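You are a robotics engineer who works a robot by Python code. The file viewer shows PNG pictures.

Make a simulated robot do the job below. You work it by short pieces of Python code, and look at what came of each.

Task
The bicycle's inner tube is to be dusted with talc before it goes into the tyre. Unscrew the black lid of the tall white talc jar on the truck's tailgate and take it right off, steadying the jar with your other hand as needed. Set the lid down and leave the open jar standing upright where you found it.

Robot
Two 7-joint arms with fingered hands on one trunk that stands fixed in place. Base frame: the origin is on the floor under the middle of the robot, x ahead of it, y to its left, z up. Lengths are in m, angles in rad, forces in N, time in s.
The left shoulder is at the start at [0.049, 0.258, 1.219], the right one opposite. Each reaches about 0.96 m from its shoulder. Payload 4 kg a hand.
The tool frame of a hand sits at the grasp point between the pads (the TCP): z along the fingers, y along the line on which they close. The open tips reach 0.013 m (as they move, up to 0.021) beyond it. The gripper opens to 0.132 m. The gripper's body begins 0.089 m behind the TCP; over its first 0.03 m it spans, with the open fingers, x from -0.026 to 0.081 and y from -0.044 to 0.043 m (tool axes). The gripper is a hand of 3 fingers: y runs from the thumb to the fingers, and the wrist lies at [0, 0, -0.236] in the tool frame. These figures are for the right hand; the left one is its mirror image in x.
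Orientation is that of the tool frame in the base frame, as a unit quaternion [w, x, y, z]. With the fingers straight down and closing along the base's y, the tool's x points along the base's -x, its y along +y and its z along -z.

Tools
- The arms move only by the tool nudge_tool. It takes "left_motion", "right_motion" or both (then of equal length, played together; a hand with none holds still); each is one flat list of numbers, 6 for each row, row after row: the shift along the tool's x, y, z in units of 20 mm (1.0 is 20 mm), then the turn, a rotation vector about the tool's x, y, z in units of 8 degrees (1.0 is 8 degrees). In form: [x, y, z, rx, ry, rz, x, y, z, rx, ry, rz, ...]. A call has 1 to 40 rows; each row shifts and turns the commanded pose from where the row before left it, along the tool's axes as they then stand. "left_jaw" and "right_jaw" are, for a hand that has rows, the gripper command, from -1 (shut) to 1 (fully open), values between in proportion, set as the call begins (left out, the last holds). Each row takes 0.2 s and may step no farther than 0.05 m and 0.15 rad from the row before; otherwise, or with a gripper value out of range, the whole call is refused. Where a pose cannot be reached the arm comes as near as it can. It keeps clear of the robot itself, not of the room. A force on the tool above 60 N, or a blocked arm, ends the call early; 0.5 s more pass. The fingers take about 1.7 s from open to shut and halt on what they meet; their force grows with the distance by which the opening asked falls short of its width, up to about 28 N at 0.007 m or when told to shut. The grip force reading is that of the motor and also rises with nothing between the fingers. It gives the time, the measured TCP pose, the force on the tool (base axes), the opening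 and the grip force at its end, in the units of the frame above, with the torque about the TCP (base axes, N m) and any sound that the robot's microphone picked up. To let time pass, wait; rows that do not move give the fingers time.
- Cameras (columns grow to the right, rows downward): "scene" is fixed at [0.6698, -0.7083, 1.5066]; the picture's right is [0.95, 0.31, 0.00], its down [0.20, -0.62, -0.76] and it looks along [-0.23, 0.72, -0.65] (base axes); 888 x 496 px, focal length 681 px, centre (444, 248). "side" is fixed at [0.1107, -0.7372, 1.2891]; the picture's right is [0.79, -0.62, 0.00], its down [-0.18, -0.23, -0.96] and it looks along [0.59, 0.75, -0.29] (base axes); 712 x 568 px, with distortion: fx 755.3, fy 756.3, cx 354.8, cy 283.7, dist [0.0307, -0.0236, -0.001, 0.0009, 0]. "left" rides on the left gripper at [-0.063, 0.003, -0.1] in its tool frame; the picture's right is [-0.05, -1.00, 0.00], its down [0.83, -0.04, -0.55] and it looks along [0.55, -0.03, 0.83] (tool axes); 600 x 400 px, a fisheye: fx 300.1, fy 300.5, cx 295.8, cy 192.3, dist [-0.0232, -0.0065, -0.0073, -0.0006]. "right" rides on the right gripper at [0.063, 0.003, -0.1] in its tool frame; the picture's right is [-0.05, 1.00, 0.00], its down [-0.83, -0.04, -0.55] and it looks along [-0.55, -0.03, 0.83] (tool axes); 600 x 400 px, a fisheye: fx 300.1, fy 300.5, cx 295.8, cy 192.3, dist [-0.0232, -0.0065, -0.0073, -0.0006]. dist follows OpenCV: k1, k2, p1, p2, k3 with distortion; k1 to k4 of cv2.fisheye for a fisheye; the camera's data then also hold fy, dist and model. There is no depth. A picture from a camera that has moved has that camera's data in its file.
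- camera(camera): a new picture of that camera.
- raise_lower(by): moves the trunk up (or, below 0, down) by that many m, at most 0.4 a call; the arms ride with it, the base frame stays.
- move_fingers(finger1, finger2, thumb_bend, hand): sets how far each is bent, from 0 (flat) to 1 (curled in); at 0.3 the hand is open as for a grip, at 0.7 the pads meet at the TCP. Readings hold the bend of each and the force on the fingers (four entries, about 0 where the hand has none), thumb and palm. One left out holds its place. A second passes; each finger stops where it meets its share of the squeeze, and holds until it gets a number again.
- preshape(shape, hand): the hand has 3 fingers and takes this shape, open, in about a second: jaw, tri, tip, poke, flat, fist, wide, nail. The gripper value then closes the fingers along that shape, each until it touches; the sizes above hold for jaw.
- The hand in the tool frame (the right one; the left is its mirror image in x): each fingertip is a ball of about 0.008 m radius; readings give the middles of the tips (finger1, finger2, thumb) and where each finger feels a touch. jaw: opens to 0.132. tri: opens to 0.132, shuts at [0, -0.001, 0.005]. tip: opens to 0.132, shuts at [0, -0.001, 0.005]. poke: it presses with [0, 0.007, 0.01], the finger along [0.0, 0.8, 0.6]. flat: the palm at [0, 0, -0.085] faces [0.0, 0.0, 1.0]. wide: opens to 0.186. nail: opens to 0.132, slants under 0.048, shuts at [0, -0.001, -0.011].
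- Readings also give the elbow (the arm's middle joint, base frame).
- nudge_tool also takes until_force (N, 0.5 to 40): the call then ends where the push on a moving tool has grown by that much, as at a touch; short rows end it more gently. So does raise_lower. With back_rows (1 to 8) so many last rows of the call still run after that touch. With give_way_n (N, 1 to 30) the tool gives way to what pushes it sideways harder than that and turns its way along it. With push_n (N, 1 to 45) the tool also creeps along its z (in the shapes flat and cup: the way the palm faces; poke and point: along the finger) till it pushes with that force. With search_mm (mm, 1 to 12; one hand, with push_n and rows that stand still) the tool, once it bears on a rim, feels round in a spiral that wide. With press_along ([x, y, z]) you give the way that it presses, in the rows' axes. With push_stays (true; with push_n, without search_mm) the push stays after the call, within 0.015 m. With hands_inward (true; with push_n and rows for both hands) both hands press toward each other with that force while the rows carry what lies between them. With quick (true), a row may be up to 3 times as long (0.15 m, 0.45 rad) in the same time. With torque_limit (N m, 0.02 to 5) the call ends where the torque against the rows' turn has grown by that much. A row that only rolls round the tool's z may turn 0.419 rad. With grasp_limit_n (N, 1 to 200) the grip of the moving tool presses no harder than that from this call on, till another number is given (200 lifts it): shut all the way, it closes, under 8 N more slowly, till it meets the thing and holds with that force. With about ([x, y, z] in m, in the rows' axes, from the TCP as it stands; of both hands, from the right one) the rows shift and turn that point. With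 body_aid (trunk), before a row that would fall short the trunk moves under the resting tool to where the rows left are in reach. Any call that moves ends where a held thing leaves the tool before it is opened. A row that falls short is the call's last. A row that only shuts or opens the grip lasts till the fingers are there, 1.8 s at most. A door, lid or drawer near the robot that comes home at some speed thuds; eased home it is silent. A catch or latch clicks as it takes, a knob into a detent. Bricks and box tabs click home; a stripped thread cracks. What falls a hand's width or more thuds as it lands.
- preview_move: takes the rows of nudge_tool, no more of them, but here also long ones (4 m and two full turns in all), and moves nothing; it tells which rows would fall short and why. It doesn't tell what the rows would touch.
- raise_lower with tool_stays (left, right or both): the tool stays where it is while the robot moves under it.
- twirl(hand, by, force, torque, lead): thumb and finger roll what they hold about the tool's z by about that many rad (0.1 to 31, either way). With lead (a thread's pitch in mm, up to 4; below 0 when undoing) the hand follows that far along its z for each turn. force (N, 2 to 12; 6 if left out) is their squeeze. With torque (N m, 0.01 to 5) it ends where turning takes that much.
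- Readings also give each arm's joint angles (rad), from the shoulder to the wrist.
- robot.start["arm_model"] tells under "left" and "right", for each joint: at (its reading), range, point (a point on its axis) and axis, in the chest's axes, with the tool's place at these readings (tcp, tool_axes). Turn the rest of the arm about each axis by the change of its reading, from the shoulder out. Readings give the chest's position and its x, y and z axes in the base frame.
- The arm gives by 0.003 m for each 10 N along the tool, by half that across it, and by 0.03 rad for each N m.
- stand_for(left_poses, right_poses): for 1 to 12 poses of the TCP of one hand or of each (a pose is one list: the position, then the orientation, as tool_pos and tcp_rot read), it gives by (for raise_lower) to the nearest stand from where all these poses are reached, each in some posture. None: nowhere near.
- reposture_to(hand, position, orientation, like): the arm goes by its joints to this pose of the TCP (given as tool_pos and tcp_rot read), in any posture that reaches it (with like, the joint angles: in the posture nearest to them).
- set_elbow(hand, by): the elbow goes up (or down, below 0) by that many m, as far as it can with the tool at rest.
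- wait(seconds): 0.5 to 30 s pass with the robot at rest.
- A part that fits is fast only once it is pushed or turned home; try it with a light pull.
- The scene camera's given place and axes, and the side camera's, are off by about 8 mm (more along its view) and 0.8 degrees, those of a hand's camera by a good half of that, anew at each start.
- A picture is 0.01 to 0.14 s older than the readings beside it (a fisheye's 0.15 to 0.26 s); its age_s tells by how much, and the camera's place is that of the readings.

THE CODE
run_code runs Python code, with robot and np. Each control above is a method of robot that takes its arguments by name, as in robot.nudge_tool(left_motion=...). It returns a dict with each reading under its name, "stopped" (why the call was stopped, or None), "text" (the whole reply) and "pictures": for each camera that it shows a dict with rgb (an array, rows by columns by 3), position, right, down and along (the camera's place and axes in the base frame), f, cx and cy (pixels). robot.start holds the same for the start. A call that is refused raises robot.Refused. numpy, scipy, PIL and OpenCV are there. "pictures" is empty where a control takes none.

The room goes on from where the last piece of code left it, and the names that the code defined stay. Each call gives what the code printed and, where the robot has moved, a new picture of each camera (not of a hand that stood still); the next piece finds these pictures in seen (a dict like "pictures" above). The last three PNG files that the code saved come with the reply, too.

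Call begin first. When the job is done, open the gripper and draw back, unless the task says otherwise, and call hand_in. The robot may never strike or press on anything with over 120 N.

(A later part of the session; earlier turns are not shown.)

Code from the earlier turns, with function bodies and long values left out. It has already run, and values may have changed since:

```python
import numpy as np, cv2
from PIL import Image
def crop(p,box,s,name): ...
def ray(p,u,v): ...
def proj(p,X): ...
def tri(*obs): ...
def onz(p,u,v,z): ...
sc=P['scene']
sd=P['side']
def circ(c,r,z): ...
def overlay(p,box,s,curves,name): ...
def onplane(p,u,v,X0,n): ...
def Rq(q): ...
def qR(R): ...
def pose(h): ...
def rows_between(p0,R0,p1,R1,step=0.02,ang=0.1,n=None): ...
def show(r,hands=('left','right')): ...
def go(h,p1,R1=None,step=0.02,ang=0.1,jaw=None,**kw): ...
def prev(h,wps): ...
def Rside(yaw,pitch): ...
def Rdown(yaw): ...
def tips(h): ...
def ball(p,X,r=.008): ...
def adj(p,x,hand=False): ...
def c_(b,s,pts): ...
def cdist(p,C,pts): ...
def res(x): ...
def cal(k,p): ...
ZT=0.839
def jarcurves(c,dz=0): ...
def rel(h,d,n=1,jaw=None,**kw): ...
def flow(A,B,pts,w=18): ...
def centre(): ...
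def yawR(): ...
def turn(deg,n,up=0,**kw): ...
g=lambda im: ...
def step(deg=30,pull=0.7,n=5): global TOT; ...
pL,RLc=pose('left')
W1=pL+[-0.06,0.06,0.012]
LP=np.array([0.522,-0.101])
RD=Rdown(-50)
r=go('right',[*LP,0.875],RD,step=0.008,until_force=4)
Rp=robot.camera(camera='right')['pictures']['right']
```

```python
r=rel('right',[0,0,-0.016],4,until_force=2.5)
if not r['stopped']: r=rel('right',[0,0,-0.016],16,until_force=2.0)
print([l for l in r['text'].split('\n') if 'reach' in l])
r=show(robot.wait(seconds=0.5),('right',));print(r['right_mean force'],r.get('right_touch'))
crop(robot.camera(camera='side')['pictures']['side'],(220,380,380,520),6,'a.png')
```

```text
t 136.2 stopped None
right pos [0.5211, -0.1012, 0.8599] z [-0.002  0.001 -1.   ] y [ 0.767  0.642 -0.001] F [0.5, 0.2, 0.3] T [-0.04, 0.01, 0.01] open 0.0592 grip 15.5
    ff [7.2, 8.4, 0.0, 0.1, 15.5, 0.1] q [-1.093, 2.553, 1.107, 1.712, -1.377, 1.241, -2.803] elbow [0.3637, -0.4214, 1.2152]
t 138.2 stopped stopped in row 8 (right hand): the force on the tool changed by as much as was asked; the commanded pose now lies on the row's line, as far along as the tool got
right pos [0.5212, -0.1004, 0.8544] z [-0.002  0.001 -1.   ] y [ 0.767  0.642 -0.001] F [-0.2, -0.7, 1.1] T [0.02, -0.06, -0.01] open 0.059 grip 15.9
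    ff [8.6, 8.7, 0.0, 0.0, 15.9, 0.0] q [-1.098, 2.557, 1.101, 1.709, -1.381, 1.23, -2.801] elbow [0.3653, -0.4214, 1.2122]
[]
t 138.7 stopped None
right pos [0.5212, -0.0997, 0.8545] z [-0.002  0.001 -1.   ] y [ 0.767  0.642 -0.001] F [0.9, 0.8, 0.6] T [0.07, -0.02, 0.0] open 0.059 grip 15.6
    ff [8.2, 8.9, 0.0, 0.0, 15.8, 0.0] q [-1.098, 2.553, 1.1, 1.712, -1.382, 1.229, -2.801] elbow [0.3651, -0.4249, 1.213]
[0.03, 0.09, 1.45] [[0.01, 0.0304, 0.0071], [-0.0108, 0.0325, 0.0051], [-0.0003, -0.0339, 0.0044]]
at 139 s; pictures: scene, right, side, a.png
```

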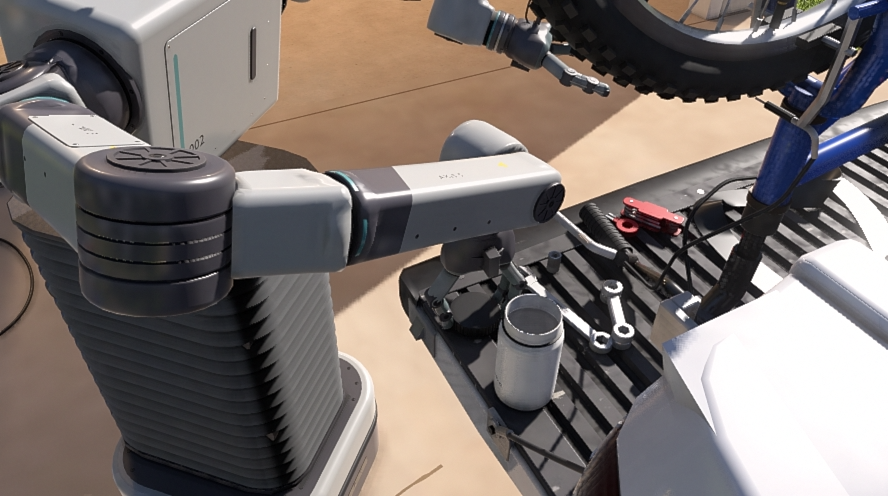

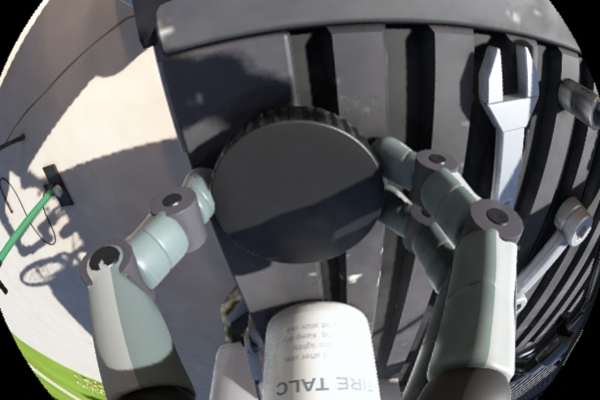

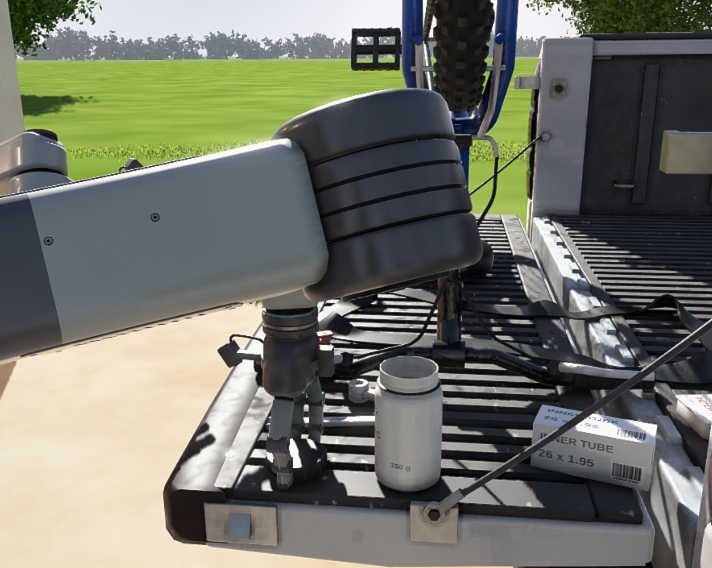

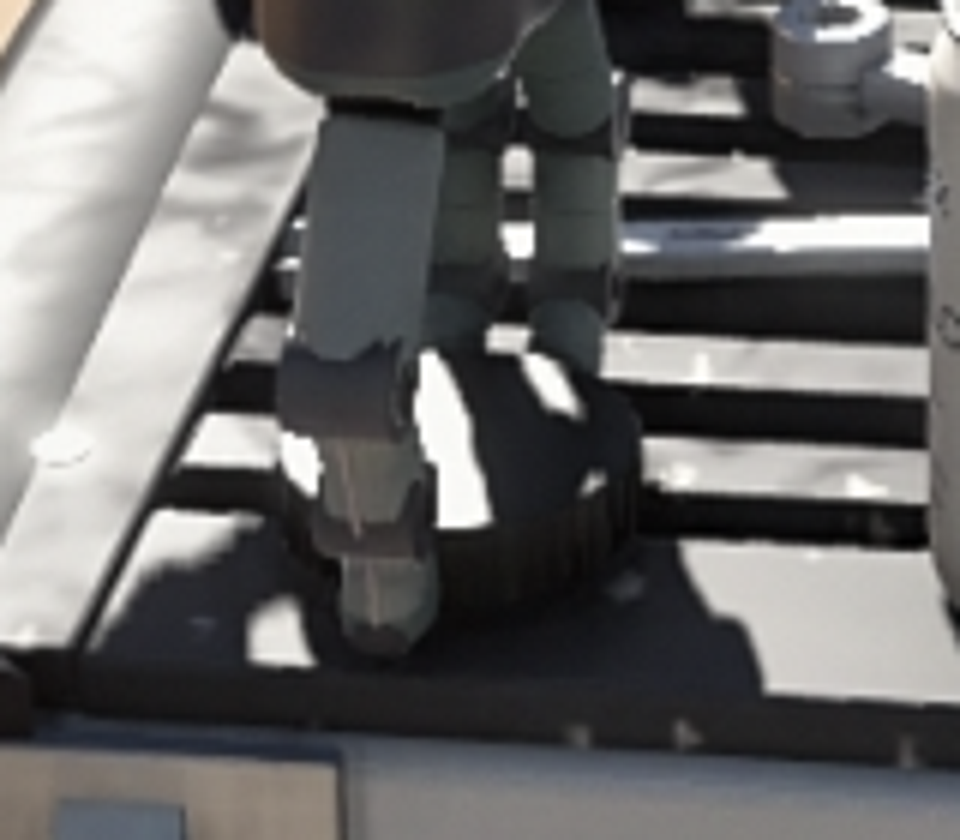

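```python
r=show(robot.nudge_tool(right_motion=[0]*12,right_jaw=-1,grasp_limit_n=3),('right',))
r=show(robot.nudge_tool(right_motion=[0]*6,right_jaw=0.25),('right',))
r=rel('right',[0,0,0.03],6,until_force=3)
if not r['stopped']:
    r=go('right',[0.515,-0.10,0.99],step=0.012)
```

```text
t 139.6 stopped None
right pos [0.5212, -0.1, 0.8543] z [-0.002  0.001 -1.   ] y [ 0.767  0.642 -0.001] F [-0.3, 0.0, 1.6] T [0.05, 0.0, 0.01] open 0.0607 grip 4.1
    ff [3.5, 3.3, 0.0, 0.0, 5.7, 0.1] q [-1.098, 2.553, 1.1, 1.712, -1.381, 1.229, -2.801] elbow [0.3651, -0.4249, 1.213]
t 140.9 stopped None
right pos [0.5212, -0.1, 0.8541] z [-0.002  0.001 -1.   ] y [ 0.767  0.642 -0.001] F [0.5, 0.5, 0.1] T [0.02, 0.0, 0.01] open 0.0829 grip 0.0
    ff [0.1, 0.0, 0.0, 0.0, 0.0, 0.0] q [-1.098, 2.555, 1.1, 1.712, -1.382, 1.23, -2.801] elbow [0.3666, -0.4221, 1.2091]
t 142.6 stopped None
right pos [0.5223, -0.1002, 0.885] z [-0.002  0.001 -1.   ] y [ 0.767  0.642 -0.001] F [-0.2, -0.4, 0.0] T [-0.01, 0.04, 0.0] open 0.0825 grip 0.1
    ff [0.0, 0.0, 0.1, 0.0, 0.0, 0.0] q [-1.047, 2.546, 1.115, 1.721, -1.339, 1.271, -2.812] elbow [0.3615, -0.4258, 1.227]
t 144.8 stopped None
right pos [0.5149, -0.0997, 0.99] z [-0.002  0.001 -1.   ] y [ 0.767  0.642 -0.001] F [-0.2, -0.1, -0.1] T [-0.01, -0.01, 0.02] open 0.0825 grip 0.0
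    ff [0.0, 0.0, 0.0, 0.0, 0.0, 0.1] q [-0.925, 2.517, 1.215, 1.723, -1.227, 1.442, -2.829] elbow [0.3424, -0.4315, 1.2652]
at 145 s; pictures: scene, right, side
```

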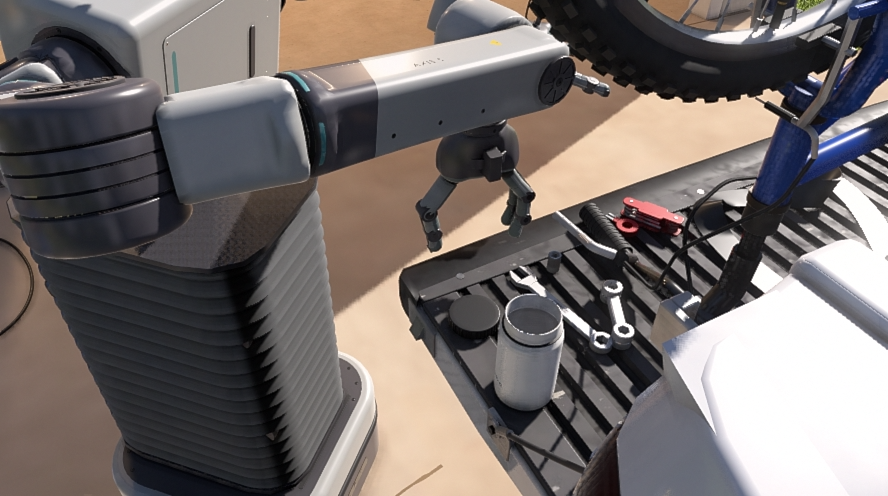

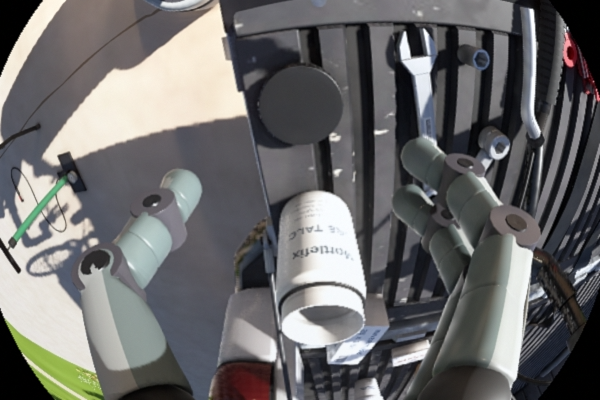

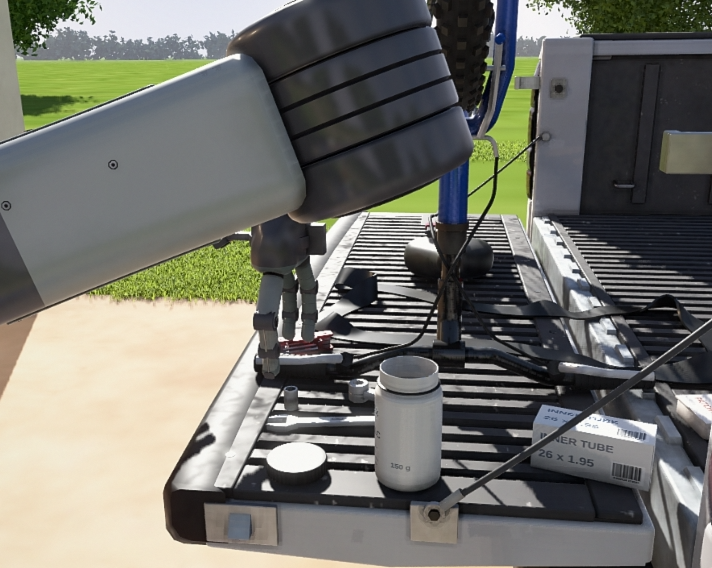

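```python
r=go('right',[0.43,-0.19,1.04],step=0.012,jaw=1)
r=show(robot.nudge_tool(left_motion=[0]*6,left_jaw=1),('left',))
r=show(robot.wait(seconds=2))
scp=robot.camera(camera='scene')['pictures']['scene'];sidep=robot.camera(camera='side')['pictures']['side']
def pair(A,B,box,s,name):
    f=lambda p:np.array(Image.fromarray(p['rgb']).crop(box).resize(((box[2]-box[0])*s,(box[3]-box[1])*s),Image.BICUBIC))
    Image.fromarray(np.hstack([f(A),f(B)])).save(name)
pair(sc,scp,(400,170,720,440),3,'a.png');pair(sd,sidep,(220,320,480,520),3,'b.png')
```

```text
t 147.6 stopped None
right pos [0.4275, -0.1917, 1.0404] z [ 0.001  0.002 -1.   ] y [0.767 0.642 0.002] F [0.1, -0.9, 0.0] T [0.02, 0.0, 0.04] open 0.1317 grip 0.1
    ff [0.0, 0.1, 0.0, 0.1, 0.1, 0.0] q [-0.735, 2.157, 1.216, 2.046, -1.187, 1.583, -2.838] elbow [0.2542, -0.5241, 1.2604]
t 148.4 stopped None
left pos [0.6108, 0.2694, 1.0408] z [ 0.964  0.079 -0.255] y [-0.083  0.997 -0.003] F [0.0, -0.1, -0.4] T [-0.03, 0.0, 0.01] open 0.1317 grip 0.1
    ff [0.1, 0.0, 0.0, 0.0, 0.0, 0.0] q [0.799, 1.175, -0.492, 2.405, -2.843, 1.237, -0.463] elbow [0.181, 0.5652, 1.0415]
t 150.4 stopped None
left pos [0.6108, 0.2694, 1.0408] z [ 0.964  0.079 -0.255] y [-0.083  0.997 -0.003] F [0.0, 0.3, -0.2] T [-0.01, 0.01, -0.02] open 0.1317 grip 0.0
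    ff [0.0, 0.0, 0.1, 0.0, 0.0, 0.0] q [0.799, 1.175, -0.492, 2.405, -2.843, 1.237, -0.463] elbow [0.18, 0.5638, 1.04]
right pos [0.4278, -0.1913, 1.0403] z [-0.002  0.001 -1.   ] y [ 0.767  0.642 -0.001] F [-0.1, 0.9, -0.2] T [-0.01, -0.01, 0.0] open 0.1317 grip 0.1
    ff [0.1, 0.0, 0.1, 0.0, 0.0, 0.1] q [-0.735, 2.159, 1.216, 2.046, -1.185, 1.583, -2.838] elbow [0.2514, -0.5246, 1.2616]
at 150 s; pictures: scene, right, left, side, a.png, b.png
```

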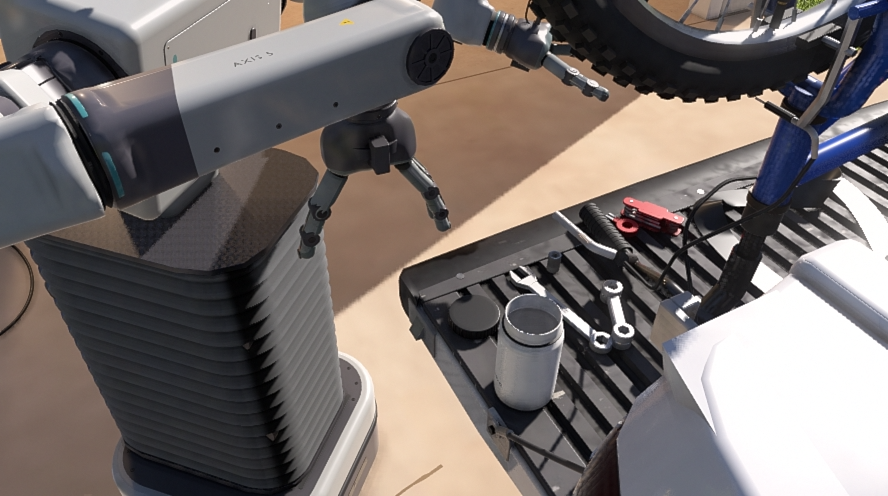

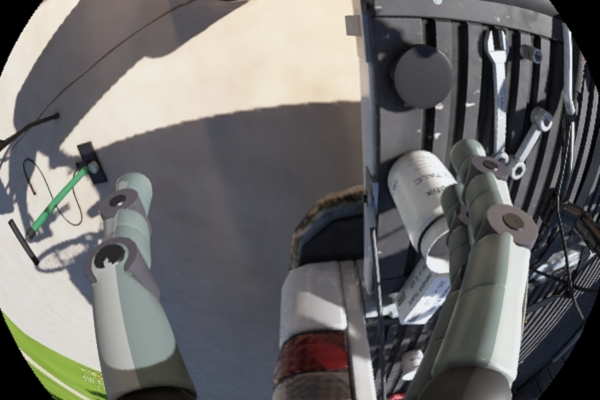

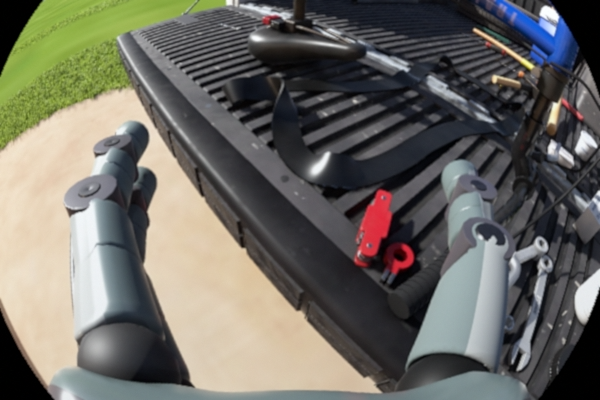

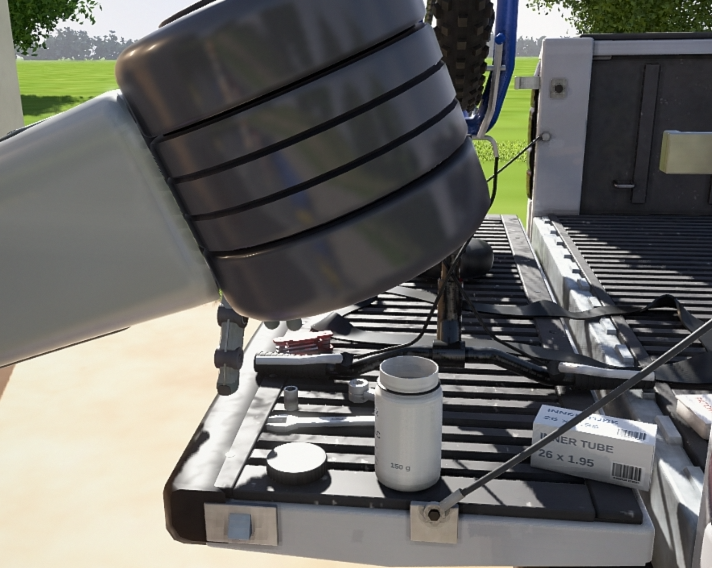

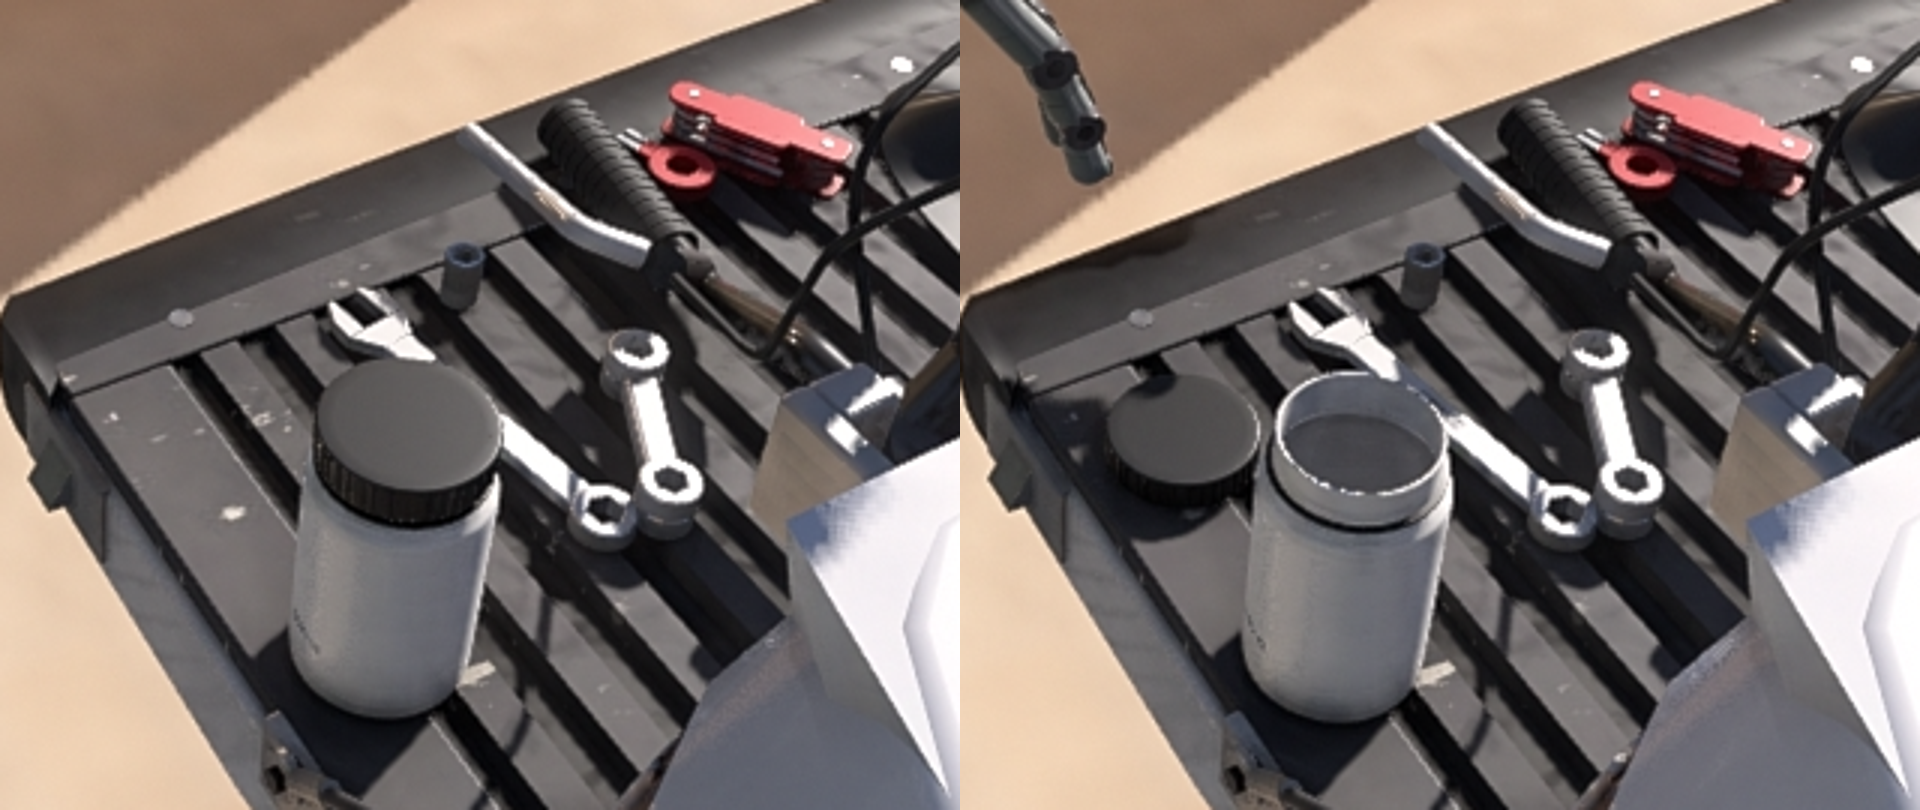

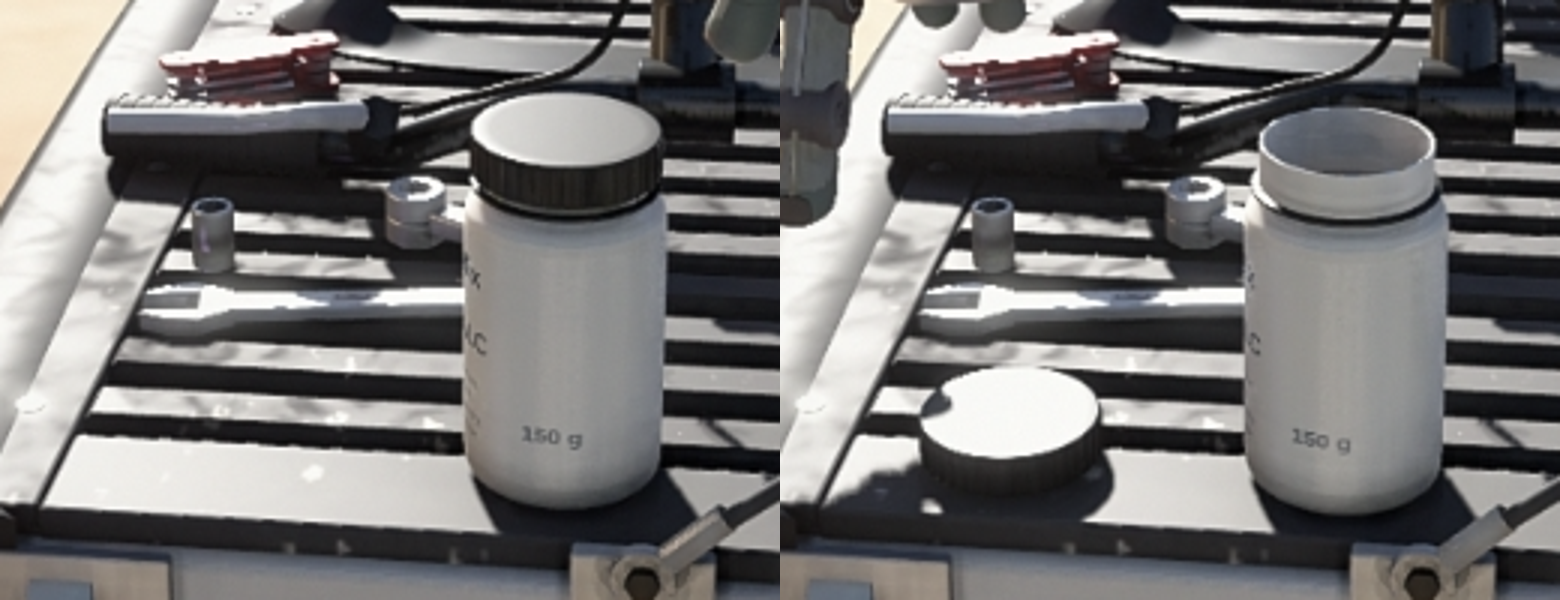

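Request:
hand_in()

```text
Handed in.
```

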